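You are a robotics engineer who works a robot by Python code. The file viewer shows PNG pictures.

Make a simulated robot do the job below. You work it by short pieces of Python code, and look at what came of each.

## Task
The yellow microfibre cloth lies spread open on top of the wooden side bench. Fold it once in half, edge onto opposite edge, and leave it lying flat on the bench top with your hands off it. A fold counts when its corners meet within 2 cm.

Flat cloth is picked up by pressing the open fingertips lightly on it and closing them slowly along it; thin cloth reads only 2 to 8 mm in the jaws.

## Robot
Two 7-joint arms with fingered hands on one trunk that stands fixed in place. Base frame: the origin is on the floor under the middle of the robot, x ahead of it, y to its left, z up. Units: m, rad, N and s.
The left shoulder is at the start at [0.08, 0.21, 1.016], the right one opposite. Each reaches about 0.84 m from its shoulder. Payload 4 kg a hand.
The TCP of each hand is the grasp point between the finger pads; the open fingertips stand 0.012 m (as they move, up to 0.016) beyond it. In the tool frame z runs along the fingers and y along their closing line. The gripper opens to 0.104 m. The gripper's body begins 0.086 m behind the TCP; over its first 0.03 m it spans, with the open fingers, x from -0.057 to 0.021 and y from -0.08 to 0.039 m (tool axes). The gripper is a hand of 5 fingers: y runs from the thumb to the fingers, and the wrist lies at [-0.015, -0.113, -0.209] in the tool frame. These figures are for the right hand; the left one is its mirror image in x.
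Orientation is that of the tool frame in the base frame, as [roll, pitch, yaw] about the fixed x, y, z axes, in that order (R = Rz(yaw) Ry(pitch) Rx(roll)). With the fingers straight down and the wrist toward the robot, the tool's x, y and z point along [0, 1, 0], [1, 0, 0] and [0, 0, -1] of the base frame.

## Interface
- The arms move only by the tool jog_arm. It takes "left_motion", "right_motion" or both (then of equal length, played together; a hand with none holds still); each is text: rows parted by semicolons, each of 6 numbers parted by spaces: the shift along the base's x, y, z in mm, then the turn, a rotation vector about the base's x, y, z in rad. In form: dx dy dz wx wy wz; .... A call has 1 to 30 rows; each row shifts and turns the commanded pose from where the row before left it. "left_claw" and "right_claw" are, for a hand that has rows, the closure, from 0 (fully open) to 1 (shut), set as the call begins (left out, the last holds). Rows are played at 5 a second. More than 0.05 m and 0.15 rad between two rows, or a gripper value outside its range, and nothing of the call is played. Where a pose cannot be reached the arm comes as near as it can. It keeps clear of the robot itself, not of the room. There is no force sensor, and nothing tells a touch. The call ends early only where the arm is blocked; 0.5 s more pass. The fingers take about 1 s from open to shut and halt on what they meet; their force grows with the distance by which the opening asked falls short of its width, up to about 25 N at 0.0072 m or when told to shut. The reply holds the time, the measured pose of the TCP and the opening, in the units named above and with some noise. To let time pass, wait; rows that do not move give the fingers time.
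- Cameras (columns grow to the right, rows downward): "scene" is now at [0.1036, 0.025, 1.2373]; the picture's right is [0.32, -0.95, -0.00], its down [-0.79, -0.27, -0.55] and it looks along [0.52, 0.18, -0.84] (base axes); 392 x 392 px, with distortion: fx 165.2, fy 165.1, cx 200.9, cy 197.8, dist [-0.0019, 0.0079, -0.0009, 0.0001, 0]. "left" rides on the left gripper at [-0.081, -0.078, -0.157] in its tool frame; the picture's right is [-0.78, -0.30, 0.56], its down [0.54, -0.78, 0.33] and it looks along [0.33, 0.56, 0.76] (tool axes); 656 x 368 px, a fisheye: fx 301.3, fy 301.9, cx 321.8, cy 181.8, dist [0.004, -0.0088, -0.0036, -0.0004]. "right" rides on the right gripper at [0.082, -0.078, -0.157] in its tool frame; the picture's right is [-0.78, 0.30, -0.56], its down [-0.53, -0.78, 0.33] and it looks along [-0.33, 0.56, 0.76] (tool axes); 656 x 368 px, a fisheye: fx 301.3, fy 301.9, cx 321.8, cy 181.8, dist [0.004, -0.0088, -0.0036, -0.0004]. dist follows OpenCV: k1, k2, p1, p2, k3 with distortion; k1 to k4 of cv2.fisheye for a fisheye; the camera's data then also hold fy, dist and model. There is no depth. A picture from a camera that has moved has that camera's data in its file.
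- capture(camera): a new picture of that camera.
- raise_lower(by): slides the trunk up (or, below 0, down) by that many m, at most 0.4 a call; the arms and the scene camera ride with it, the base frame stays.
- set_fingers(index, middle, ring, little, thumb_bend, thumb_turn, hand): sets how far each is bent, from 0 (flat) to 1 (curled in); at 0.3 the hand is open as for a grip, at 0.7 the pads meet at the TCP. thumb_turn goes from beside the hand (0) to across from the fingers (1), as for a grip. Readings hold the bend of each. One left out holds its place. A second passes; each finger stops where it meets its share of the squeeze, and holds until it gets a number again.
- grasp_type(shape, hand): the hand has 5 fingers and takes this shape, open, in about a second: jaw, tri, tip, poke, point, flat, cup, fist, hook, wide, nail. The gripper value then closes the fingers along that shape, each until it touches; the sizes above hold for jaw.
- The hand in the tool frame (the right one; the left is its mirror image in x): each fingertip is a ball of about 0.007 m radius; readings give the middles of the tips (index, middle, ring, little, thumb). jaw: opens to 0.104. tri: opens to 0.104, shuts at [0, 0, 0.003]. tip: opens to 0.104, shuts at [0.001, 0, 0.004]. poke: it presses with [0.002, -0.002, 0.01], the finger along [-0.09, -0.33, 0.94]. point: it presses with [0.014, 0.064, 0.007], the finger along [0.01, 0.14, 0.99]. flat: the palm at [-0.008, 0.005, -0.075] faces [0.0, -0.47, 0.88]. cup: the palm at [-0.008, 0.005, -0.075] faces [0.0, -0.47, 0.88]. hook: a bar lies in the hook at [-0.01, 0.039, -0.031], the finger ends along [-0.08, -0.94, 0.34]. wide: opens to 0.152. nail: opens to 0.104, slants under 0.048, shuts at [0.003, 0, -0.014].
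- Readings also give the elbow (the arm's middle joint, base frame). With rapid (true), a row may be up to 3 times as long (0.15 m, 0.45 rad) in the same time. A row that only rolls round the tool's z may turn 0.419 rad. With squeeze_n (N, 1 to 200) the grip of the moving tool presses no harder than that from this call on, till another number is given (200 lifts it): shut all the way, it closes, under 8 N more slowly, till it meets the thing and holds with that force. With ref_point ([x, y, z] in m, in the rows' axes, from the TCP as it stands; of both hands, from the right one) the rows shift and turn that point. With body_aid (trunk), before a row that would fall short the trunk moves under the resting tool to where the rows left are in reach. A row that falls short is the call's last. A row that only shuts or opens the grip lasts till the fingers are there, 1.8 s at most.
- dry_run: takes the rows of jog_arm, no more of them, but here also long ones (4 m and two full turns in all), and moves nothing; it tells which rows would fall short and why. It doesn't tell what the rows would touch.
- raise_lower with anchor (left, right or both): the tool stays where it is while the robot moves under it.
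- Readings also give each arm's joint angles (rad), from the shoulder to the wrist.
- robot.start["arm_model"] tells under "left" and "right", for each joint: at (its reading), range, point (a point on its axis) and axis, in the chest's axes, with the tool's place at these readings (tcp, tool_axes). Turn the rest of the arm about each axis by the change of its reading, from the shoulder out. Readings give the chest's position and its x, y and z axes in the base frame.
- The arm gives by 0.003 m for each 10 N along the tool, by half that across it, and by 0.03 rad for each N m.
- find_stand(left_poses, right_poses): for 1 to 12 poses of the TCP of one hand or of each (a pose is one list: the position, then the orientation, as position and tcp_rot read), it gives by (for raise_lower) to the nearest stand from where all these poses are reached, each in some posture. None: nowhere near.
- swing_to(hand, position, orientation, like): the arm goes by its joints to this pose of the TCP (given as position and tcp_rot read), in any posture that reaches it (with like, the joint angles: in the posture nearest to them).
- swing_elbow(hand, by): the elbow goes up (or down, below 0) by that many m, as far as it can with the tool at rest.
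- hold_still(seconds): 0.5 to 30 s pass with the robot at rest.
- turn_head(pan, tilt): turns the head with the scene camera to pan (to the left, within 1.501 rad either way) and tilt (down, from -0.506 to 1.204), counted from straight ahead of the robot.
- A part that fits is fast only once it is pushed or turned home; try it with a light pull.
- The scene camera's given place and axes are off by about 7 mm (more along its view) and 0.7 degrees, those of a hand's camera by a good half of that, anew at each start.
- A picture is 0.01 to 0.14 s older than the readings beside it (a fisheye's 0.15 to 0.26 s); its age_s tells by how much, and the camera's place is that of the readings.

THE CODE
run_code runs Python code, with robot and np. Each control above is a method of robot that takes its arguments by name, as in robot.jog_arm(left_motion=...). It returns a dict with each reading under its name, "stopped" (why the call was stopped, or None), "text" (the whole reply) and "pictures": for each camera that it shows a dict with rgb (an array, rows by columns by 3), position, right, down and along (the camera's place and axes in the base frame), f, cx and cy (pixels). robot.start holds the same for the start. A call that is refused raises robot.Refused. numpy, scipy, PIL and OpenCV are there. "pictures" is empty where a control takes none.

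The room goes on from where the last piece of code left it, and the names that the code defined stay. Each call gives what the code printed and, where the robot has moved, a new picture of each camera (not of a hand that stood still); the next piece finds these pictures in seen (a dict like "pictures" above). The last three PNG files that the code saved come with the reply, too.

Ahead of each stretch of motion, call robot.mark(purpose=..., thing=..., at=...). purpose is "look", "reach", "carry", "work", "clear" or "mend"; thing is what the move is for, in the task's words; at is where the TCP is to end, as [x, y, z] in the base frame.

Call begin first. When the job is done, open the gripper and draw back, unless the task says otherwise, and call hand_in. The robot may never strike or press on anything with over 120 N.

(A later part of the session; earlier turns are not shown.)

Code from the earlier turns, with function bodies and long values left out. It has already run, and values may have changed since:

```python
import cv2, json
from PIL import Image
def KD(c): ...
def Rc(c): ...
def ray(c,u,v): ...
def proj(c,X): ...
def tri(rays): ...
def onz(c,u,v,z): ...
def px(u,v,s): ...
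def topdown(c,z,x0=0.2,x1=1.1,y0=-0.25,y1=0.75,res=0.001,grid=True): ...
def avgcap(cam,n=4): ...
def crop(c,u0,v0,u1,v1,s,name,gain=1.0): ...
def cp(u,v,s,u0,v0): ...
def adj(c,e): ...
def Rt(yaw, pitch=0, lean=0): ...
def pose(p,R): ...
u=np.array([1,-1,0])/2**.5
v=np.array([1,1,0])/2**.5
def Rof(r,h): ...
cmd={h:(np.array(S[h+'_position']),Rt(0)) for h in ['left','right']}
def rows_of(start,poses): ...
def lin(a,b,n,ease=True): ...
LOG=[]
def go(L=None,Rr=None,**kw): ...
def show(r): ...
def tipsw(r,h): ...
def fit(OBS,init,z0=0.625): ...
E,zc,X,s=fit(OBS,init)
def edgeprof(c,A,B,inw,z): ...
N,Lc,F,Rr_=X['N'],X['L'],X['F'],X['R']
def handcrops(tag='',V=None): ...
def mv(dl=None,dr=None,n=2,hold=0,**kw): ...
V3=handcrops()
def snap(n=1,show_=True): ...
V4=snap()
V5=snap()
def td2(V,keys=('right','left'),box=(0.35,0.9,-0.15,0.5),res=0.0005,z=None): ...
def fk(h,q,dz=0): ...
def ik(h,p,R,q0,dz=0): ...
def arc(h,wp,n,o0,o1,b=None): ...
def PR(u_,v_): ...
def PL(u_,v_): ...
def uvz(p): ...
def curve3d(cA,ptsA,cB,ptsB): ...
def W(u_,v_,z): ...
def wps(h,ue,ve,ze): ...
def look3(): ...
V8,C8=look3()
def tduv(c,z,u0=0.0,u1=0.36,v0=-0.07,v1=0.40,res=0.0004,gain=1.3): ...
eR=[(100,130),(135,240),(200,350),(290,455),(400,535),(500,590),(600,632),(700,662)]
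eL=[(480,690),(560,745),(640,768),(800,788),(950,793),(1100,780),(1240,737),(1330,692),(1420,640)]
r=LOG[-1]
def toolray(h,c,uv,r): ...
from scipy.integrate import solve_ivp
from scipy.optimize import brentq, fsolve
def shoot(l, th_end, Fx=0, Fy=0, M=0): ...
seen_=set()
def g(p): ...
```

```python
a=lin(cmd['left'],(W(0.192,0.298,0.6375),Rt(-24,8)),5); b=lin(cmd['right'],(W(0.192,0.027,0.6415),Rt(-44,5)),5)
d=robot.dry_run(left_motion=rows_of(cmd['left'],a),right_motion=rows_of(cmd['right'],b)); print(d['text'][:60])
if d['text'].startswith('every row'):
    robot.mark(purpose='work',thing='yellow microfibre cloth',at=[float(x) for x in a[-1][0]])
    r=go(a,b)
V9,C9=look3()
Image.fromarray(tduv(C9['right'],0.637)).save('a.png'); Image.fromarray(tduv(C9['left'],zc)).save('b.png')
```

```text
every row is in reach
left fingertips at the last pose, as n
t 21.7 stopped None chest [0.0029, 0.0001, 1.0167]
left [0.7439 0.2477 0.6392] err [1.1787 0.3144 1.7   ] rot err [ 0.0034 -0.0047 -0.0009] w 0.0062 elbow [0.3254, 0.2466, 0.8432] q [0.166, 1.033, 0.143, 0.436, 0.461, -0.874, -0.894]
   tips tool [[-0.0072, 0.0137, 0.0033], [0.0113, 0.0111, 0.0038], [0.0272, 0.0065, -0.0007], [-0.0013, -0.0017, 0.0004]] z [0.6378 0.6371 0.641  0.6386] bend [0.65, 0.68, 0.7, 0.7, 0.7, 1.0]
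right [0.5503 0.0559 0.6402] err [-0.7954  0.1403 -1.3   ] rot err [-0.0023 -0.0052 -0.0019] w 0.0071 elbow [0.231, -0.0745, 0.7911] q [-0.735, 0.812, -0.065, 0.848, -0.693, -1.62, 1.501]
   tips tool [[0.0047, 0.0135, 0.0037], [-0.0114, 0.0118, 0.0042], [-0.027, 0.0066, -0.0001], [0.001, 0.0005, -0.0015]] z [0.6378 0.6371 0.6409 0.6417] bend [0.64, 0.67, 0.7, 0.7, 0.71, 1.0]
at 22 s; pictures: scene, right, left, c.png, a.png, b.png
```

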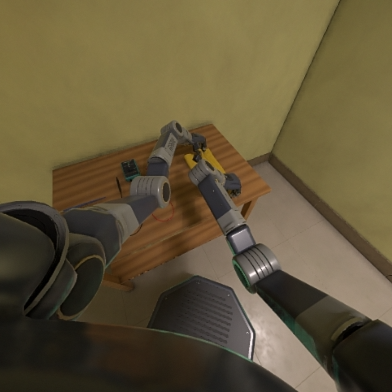

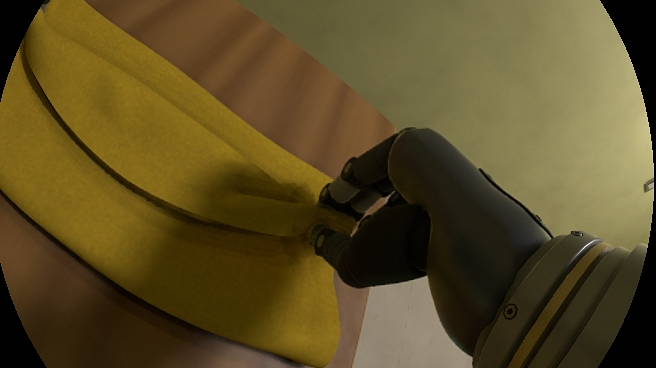

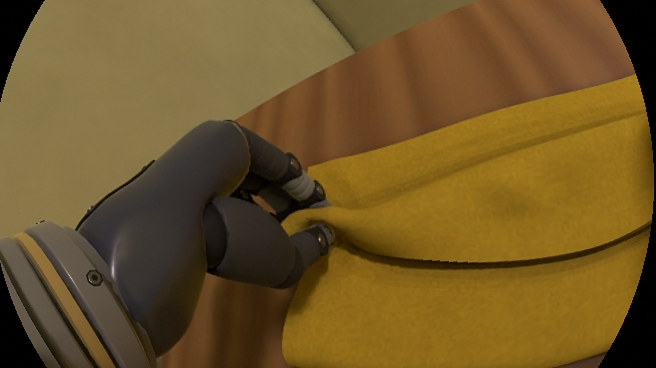

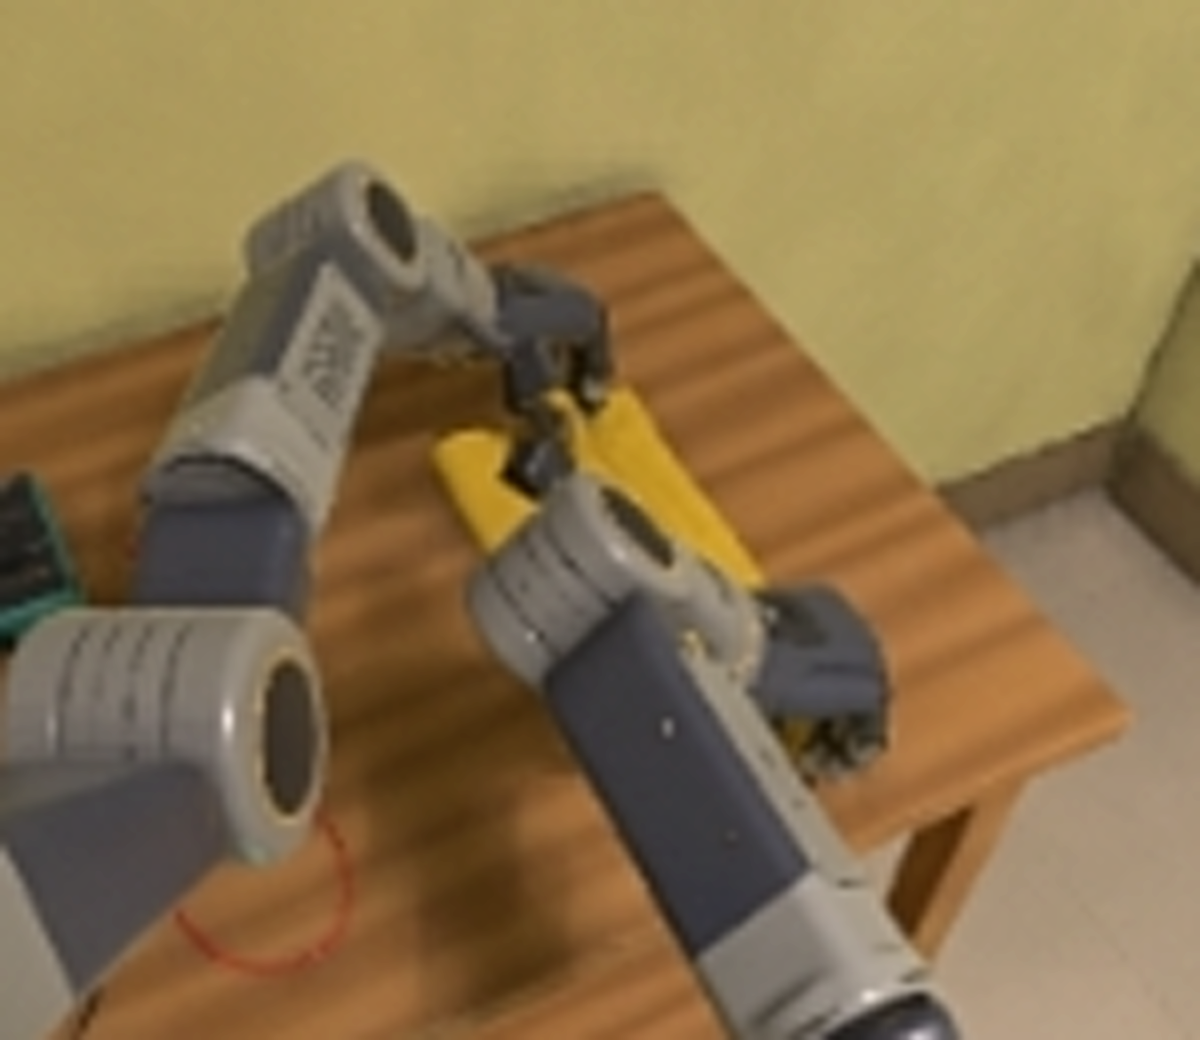

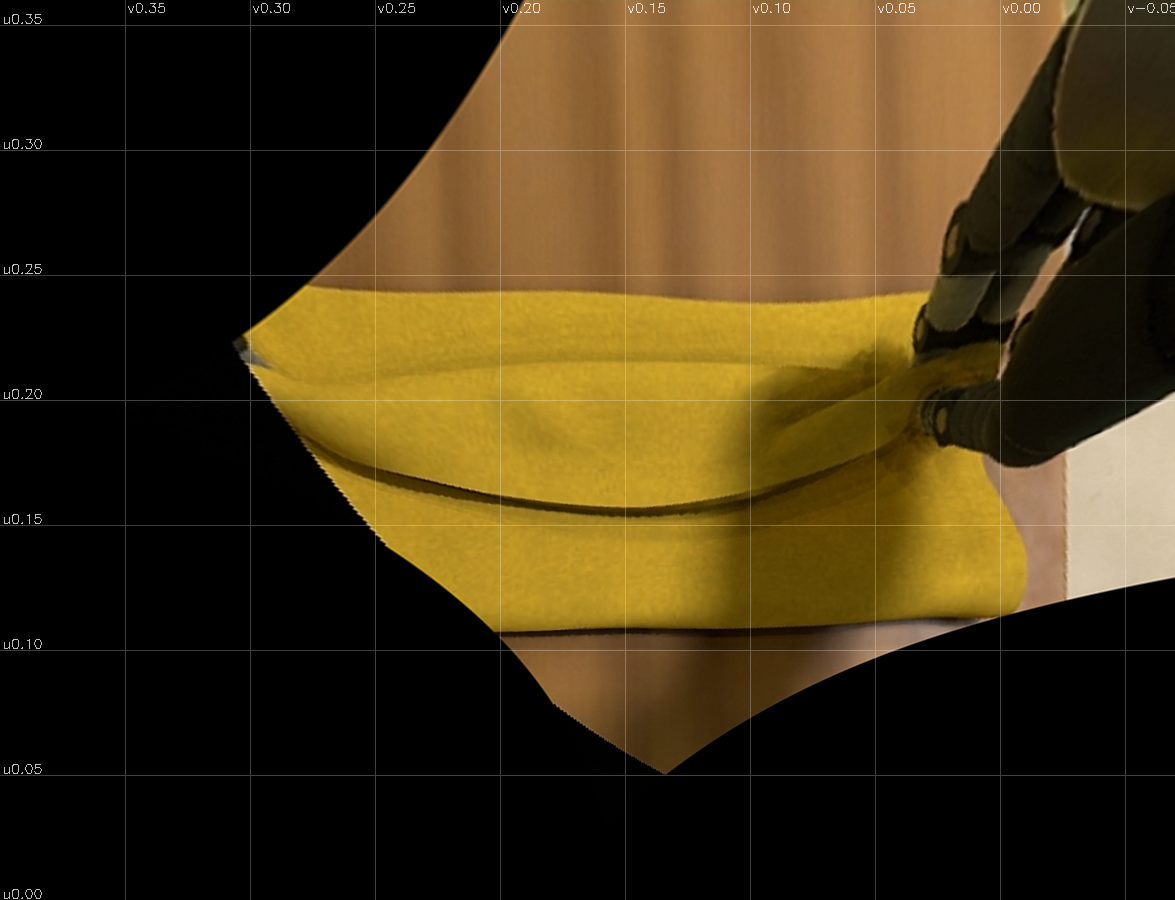

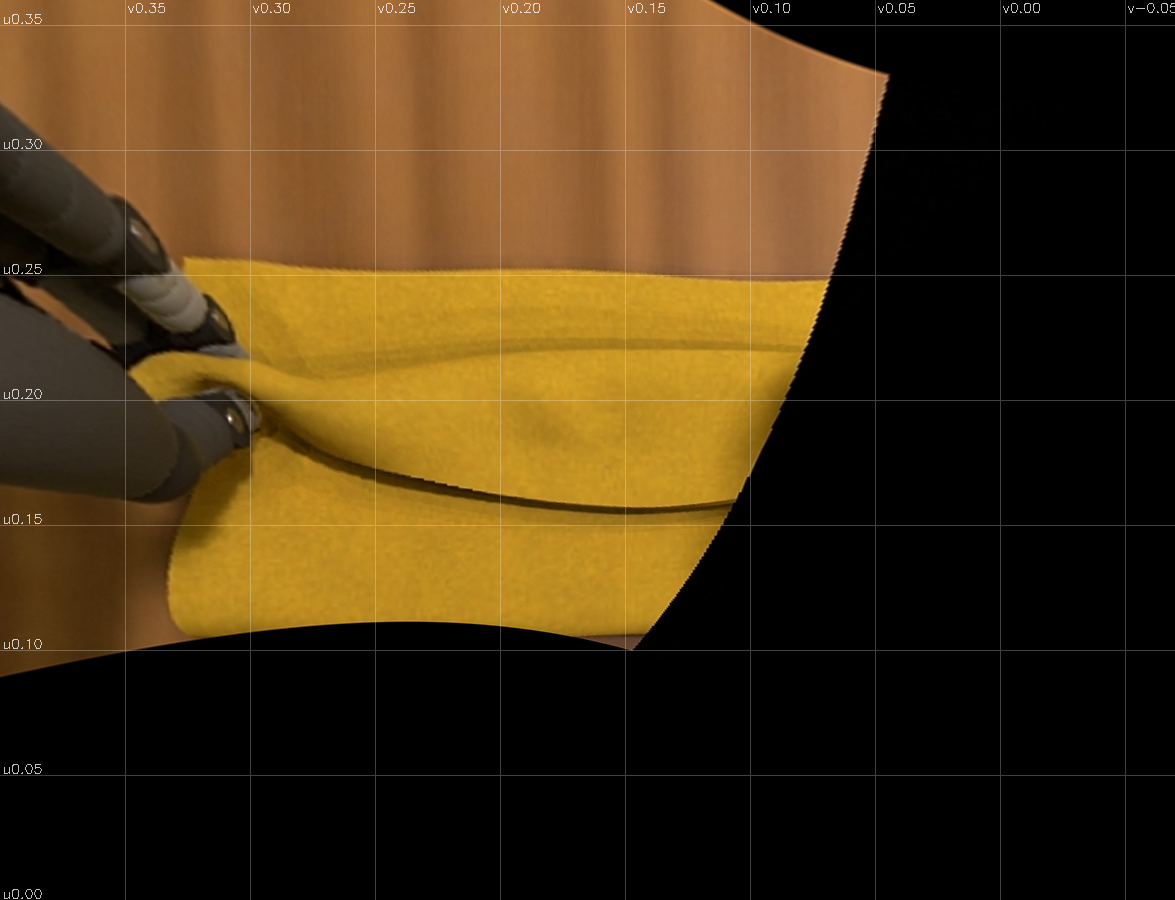

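```python
base={h:cmd[h][0].copy() for h in cmd}
wp=np.array([(0,0,0),(-0.002,0.012,0),(-0.007,0.022,0),(-0.015,0.024,0)])
a=arc('left',wp,5,(-24,8),(-26,6)); b=arc('right',wp,5,(-44,5),(-45,4))
robot.mark(purpose='work',thing='yellow microfibre cloth',at=[float(x) for x in a[-1][0]])
r=go(a,b)
V10,C10=look3()
Image.fromarray(tduv(C10['right'],0.637)).save('a.png'); Image.fromarray(tduv(C10['left'],zc)).save('b.png')
```

```text
t 23.3 stopped None chest [0.0033, 0.0002, 1.0166]
left [0.732  0.257  0.6643] err [-0.1147 -0.9922  2.8   ] rot err [0.0018 0.0015 0.004 ] w 0.0062 elbow [0.328, 0.2558, 0.8496] q [0.183, 1.04, 0.122, 0.524, 0.435, -1.011, -0.859]
   tips tool [[-0.0072, 0.0137, 0.0033], [0.0113, 0.0111, 0.0038], [0.0272, 0.0065, -0.0007], [-0.0015, -0.0012, 0.001]] z [0.6624 0.6617 0.6657 0.6632] bend [0.65, 0.68, 0.7, 0.7, 0.7, 1.0]
right [0.5396 0.0671 0.6656] err [-0.8888  0.7337  0.1   ] rot err [-0.0041  0.003  -0.0034] w 0.0071 elbow [0.2356, -0.0655, 0.8024] q [-0.759, 0.845, -0.058, 0.881, -0.682, -1.702, 1.484]
   tips tool [[0.0047, 0.0135, 0.0037], [-0.0114, 0.0118, 0.0042], [-0.027, 0.0066, -0.0001], [0.001, 0.0005, -0.0015]] z [0.6628 0.6623 0.6663 0.6671] bend [0.64, 0.67, 0.7, 0.7, 0.71, 1.0]
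at 23 s; pictures: scene, right, left, c.png, a.png, b.png
```

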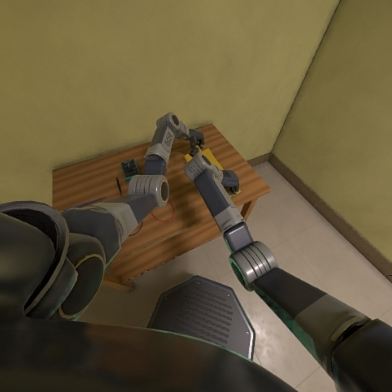

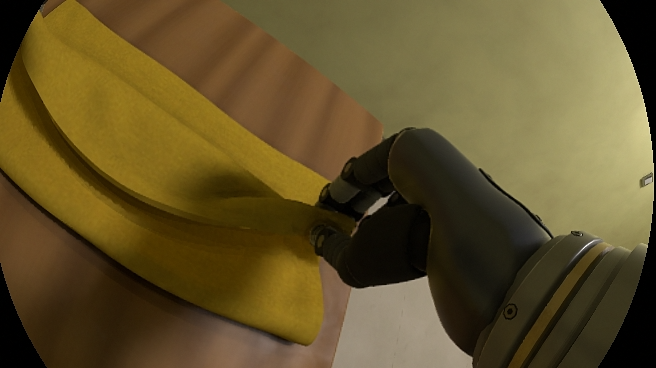

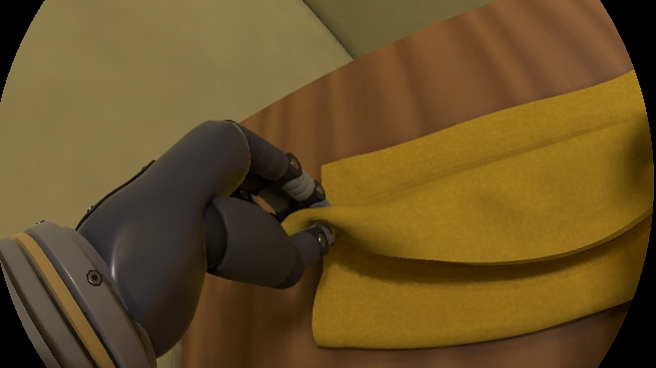

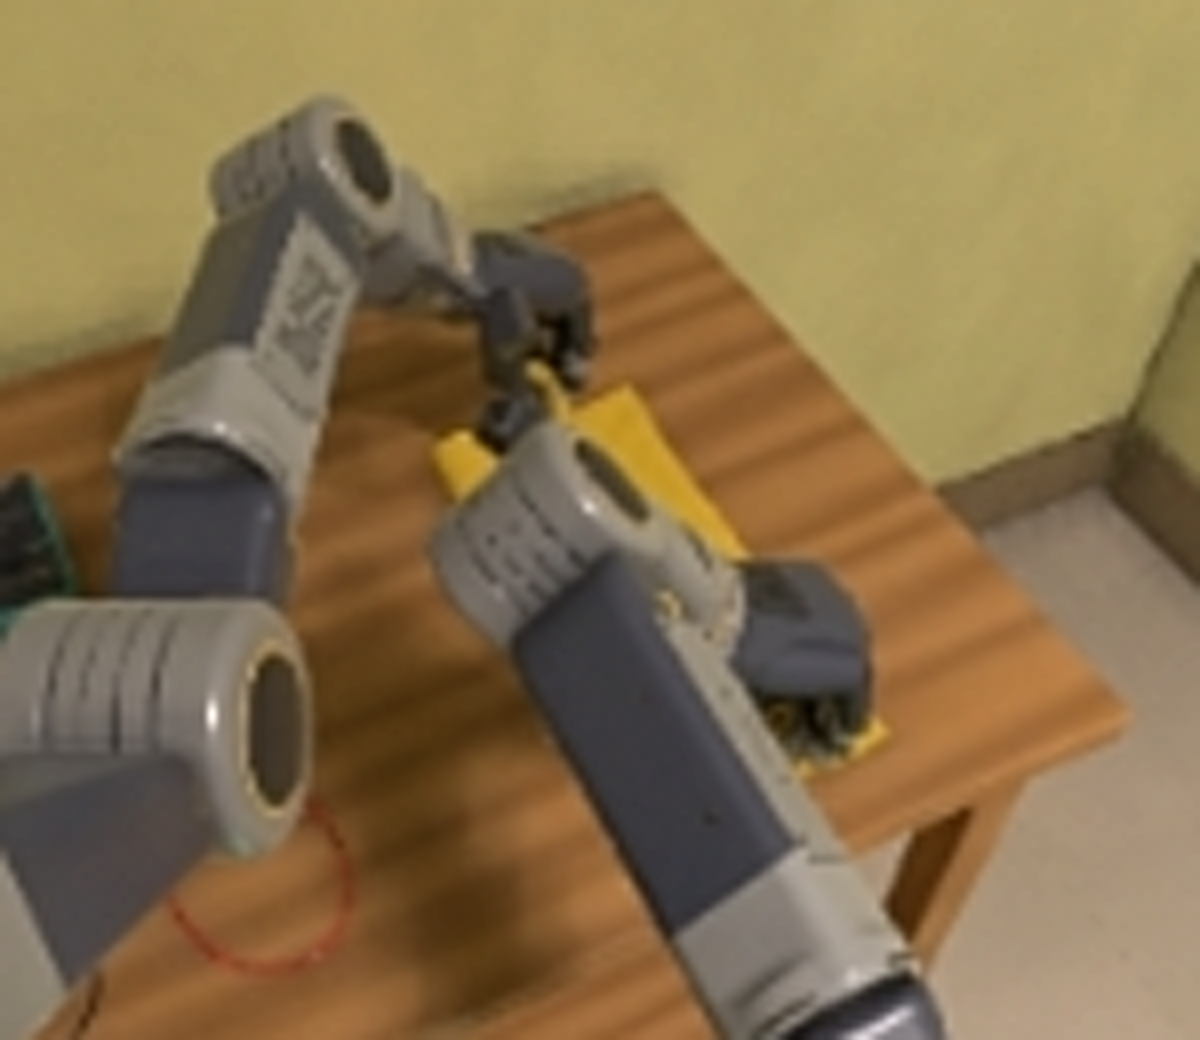

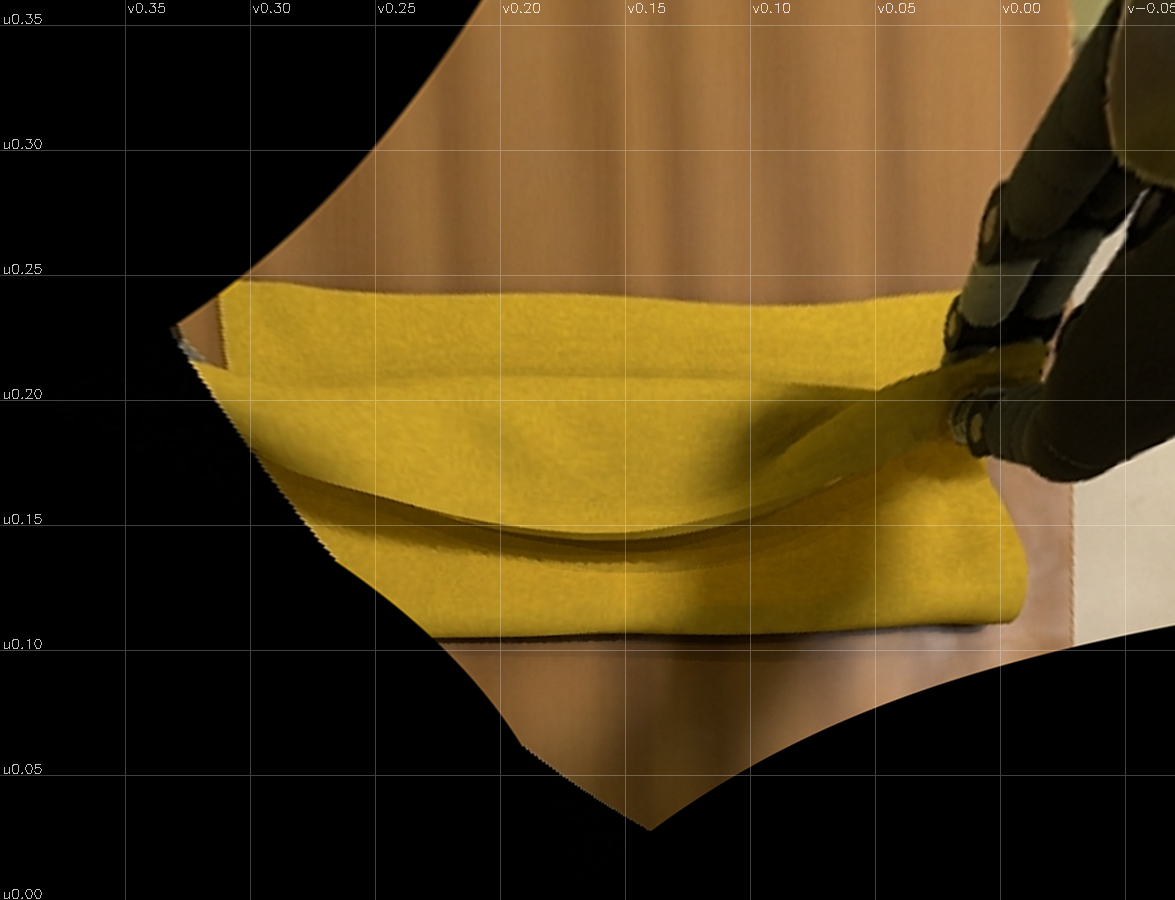

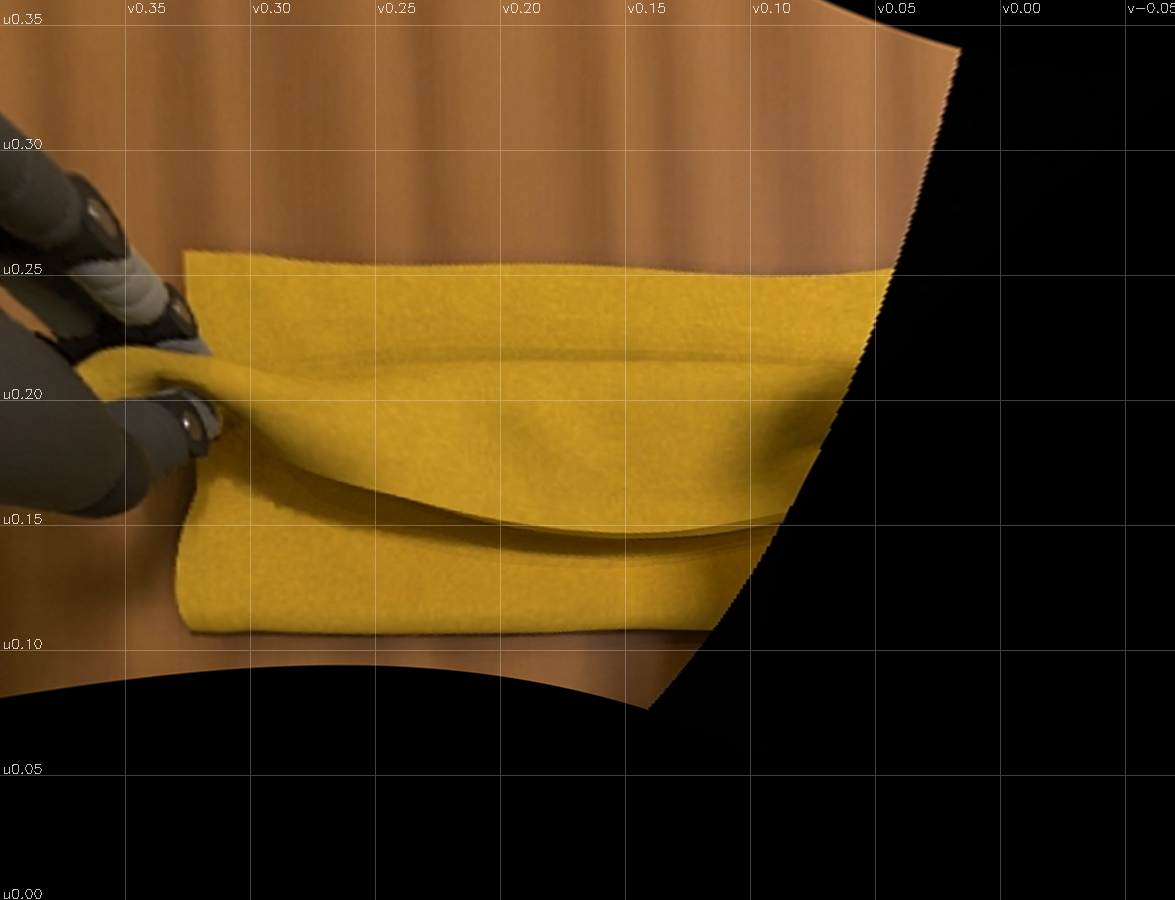

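```python
base={h:cmd[h][0].copy() for h in cmd}
wp=np.array([(0,0,0),(0.007,-0.005,0),(0.011,-0.014,0),(0.012,-0.0245,0)])
a=arc('left',wp,4,(-26,6),(-26,7)); b=arc('right',wp,4,(-45,4),(-45,5))
robot.mark(purpose='work',thing='yellow microfibre cloth',at=[float(x) for x in a[-1][0]])
r=go(a,b)
robot.mark(purpose='clear',thing='yellow microfibre cloth',at=[float(x) for x in b[-1][0]])
r=robot.set_fingers(index=0.15,middle=0.15,ring=0.15,little=0.15,hand='right'); LOG.append(r); show(r)
V11,C11=look3()
```

```text
t 24.6 stopped None chest [0.0022, 0.0012, 1.0152]
left [0.7403 0.2494 0.642 ] err [-0.3    -0.1069  5.    ] rot err [0.0029 0.0014 0.003 ] w 0.0062 elbow [0.3285, 0.2508, 0.8532] q [0.176, 1.059, 0.138, 0.405, 0.464, -0.906, -0.92]
   tips tool [[-0.0072, 0.0137, 0.0033], [0.0113, 0.0111, 0.0038], [0.0272, 0.0065, -0.0007], [-0.0015, -0.0012, 0.001]] z [0.6403 0.6396 0.6435 0.6409] bend [0.65, 0.68, 0.7, 0.7, 0.7, 1.0]
right [0.5488 0.057  0.6416] err [-0.1741 -0.881   0.6   ] rot err [ 0.0005 -0.0009 -0.0024] w 0.0071 elbow [0.2335, -0.0708, 0.7959] q [-0.74, 0.824, -0.061, 0.829, -0.691, -1.627, 1.52]
   tips tool [[0.0047, 0.0135, 0.0037], [-0.0114, 0.0118, 0.0042], [-0.027, 0.0066, -0.0001], [0.001, 0.0005, -0.0015]] z [0.6391 0.6384 0.6422 0.6431] bend [0.64, 0.67, 0.7, 0.7, 0.71, 1.0]
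t 25.9 stopped None chest [0.0025, 0.0013, 1.0151]
left [0.7394 0.2505 0.6411] err [-1.2     0.9931  4.1   ] rot err [0.0038 0.0032 0.003 ] w 0.0062 elbow [0.3279, 0.2515, 0.8528] q [0.176, 1.058, 0.138, 0.405, 0.464, -0.906, -0.92]
   tips tool [[-0.0072, 0.0137, 0.0033], [0.0113, 0.0111, 0.0038], [0.0272, 0.0065, -0.0007], [-0.0015, -0.0012, 0.001]] z [0.6394 0.6387 0.6426 0.64  ] bend [0.65, 0.68, 0.7, 0.7, 0.7, 1.0]
right [0.5489 0.0566 0.6414] err [-0.0741 -1.281   0.4   ] rot err [ 0.0012 -0.0002 -0.0024] w 0.0294 elbow [0.2335, -0.0708, 0.7959] q [-0.738, 0.822, -0.061, 0.829, -0.691, -1.627, 1.52]
   tips tool [[0.0075, 0.0643, 0.0002], [-0.0102, 0.0604, 0.006], [-0.0276, 0.0492, 0.0031], [0.0046, 0.0227, -0.0129]] z [0.6468 0.6406 0.6425 0.6562] bend [0.26, 0.29, 0.36, 0.39, 0.98, 0.86]
at 26 s; pictures: scene, right, left, a.png, b.png, c.png
```

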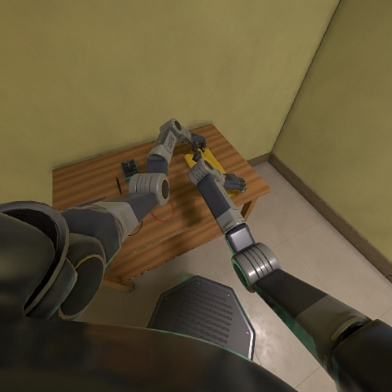

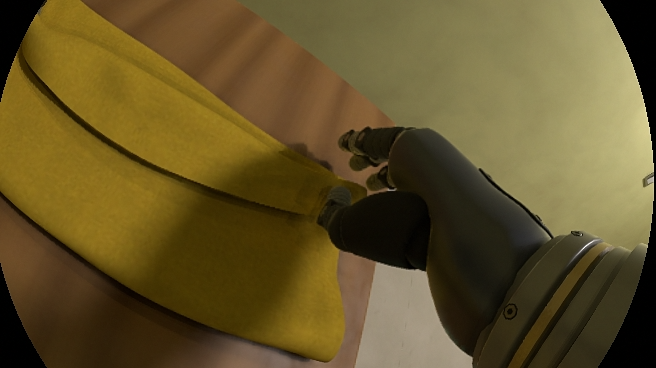

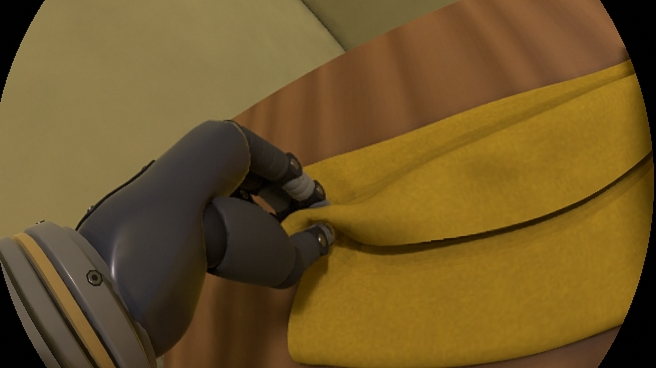

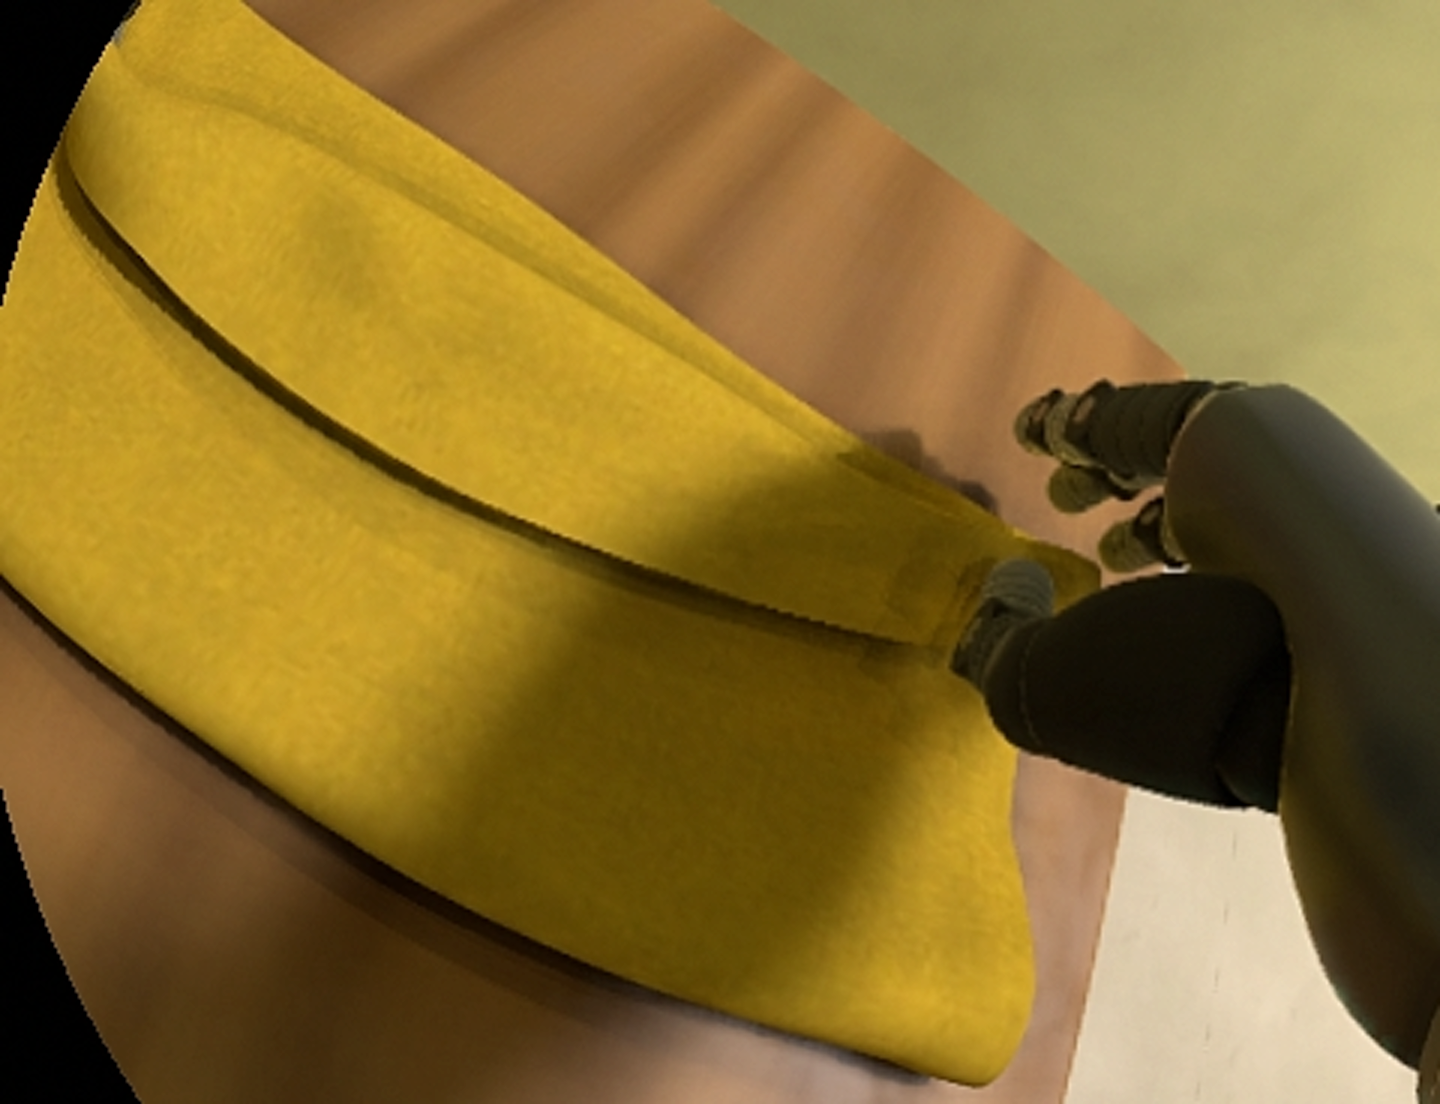

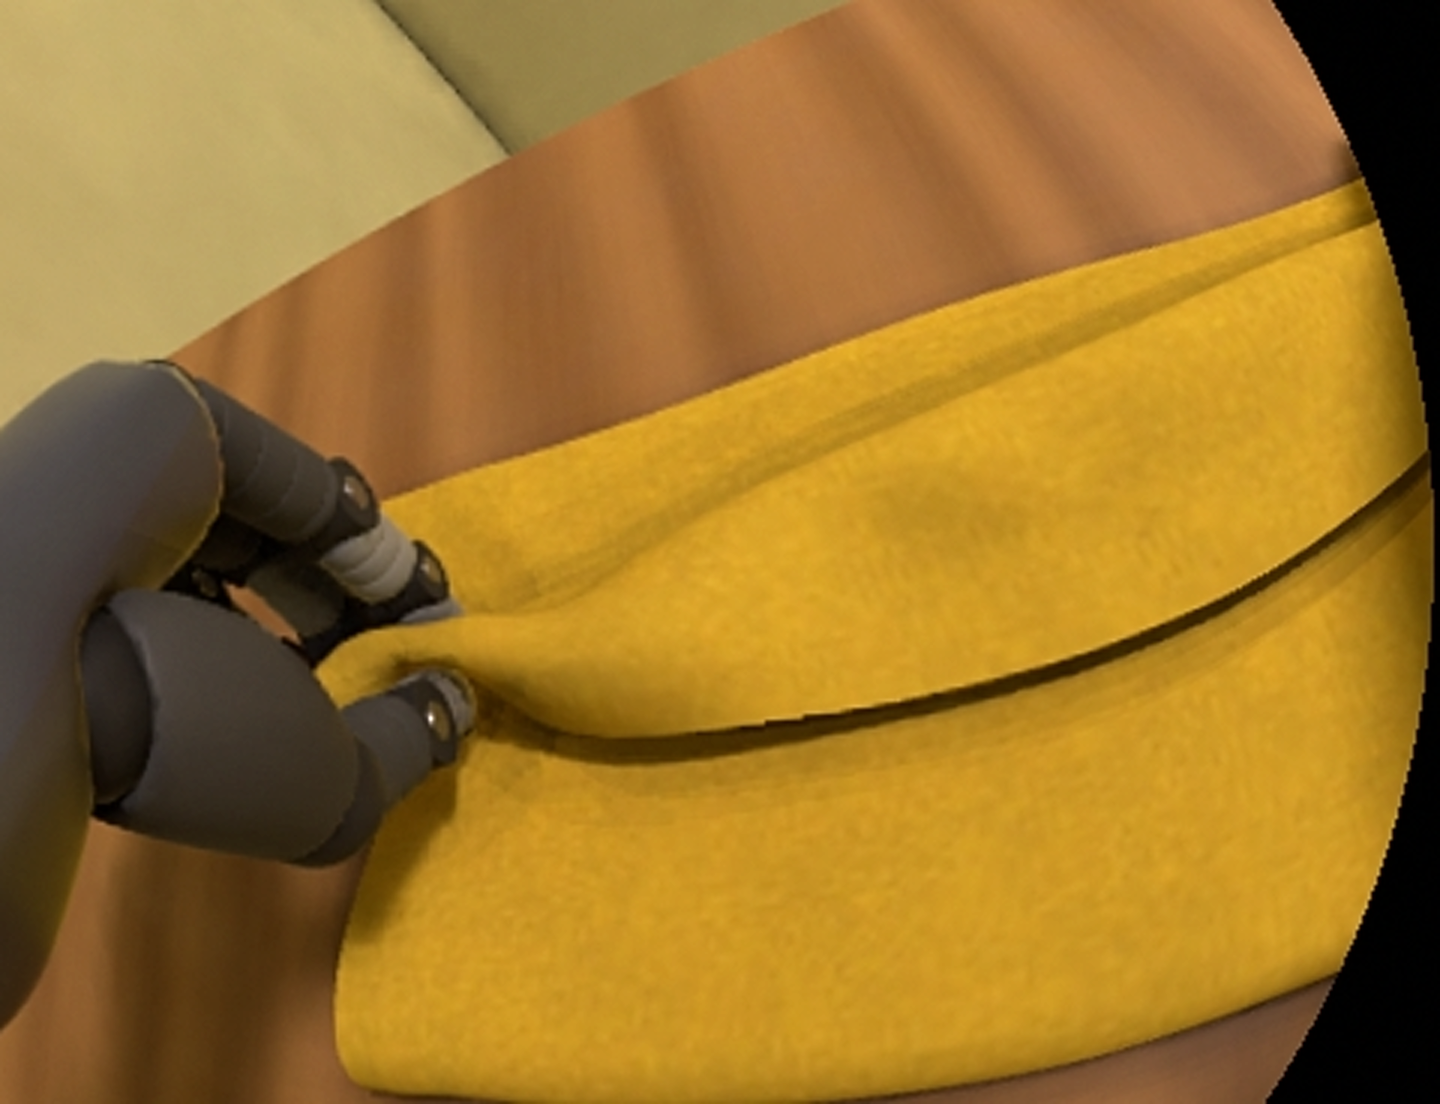

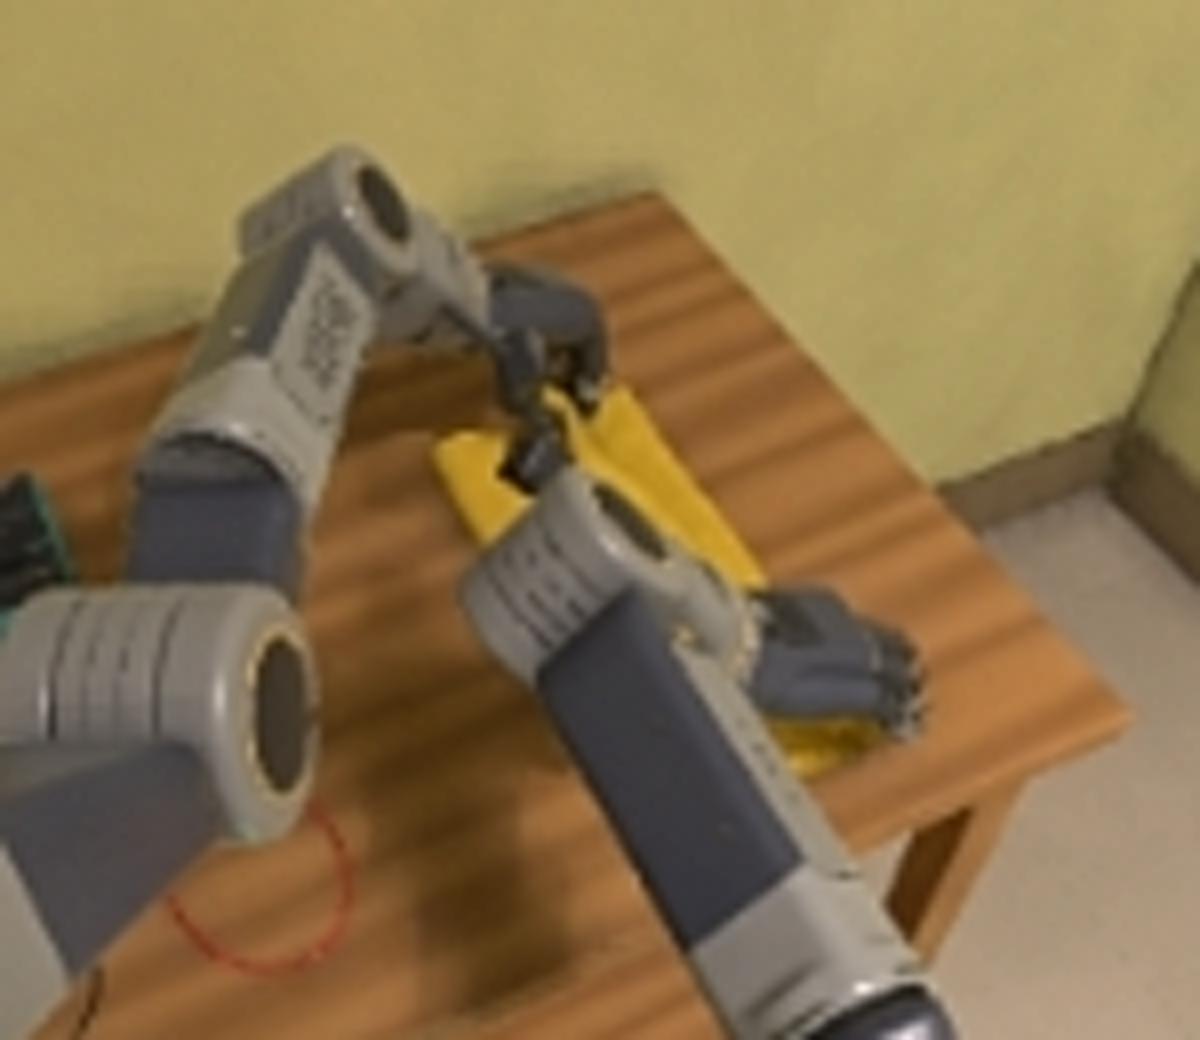

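```python
robot.mark(purpose='clear',thing='yellow microfibre cloth',at=[float(x) for x in cmd['left'][0]])
r=robot.set_fingers(index=0.15,middle=0.15,ring=0.15,little=0.15,thumb_bend=0.8,thumb_turn=1.0,hand='left'); LOG.append(r); show(r)
V12,C12=look3()
```

```text
t 27.6 stopped None chest [0.0027, 0.0014, 1.0151]
left [0.7395 0.2506 0.6406] err [-1.1     1.0931  3.6   ] rot err [0.0038 0.0032 0.003 ] w 0.0376 elbow [0.3279, 0.2515, 0.8528] q [0.176, 1.058, 0.138, 0.405, 0.463, -0.906, -0.92]
   tips tool [[-0.0078, 0.0631, 0.0012], [0.0109, 0.0601, 0.0073], [0.0283, 0.0537, 0.0025], [-0.004, 0.0108, -0.0054]] z [0.6468 0.6404 0.6445 0.6472] bend [0.28, 0.29, 0.34, 0.35, 0.81, 1.0]
right [0.549  0.0567 0.6414] err [ 0.0259 -1.181   0.4   ] rot err [ 0.0012 -0.0002 -0.0024] w 0.0421 elbow [0.2335, -0.0708, 0.7959] q [-0.738, 0.822, -0.061, 0.831, -0.691, -1.627, 1.52]
   tips tool [[0.0093, 0.0787, -0.0078], [-0.0111, 0.0845, -0.0024], [-0.0305, 0.0798, -0.0095], [0.0039, 0.0233, -0.013]] z [0.656  0.6511 0.6577 0.6564] bend [0.14, 0.15, 0.15, 0.13, 1.0, 0.84]
at 28 s; pictures: scene, left, a.png, b.png, c.png
```

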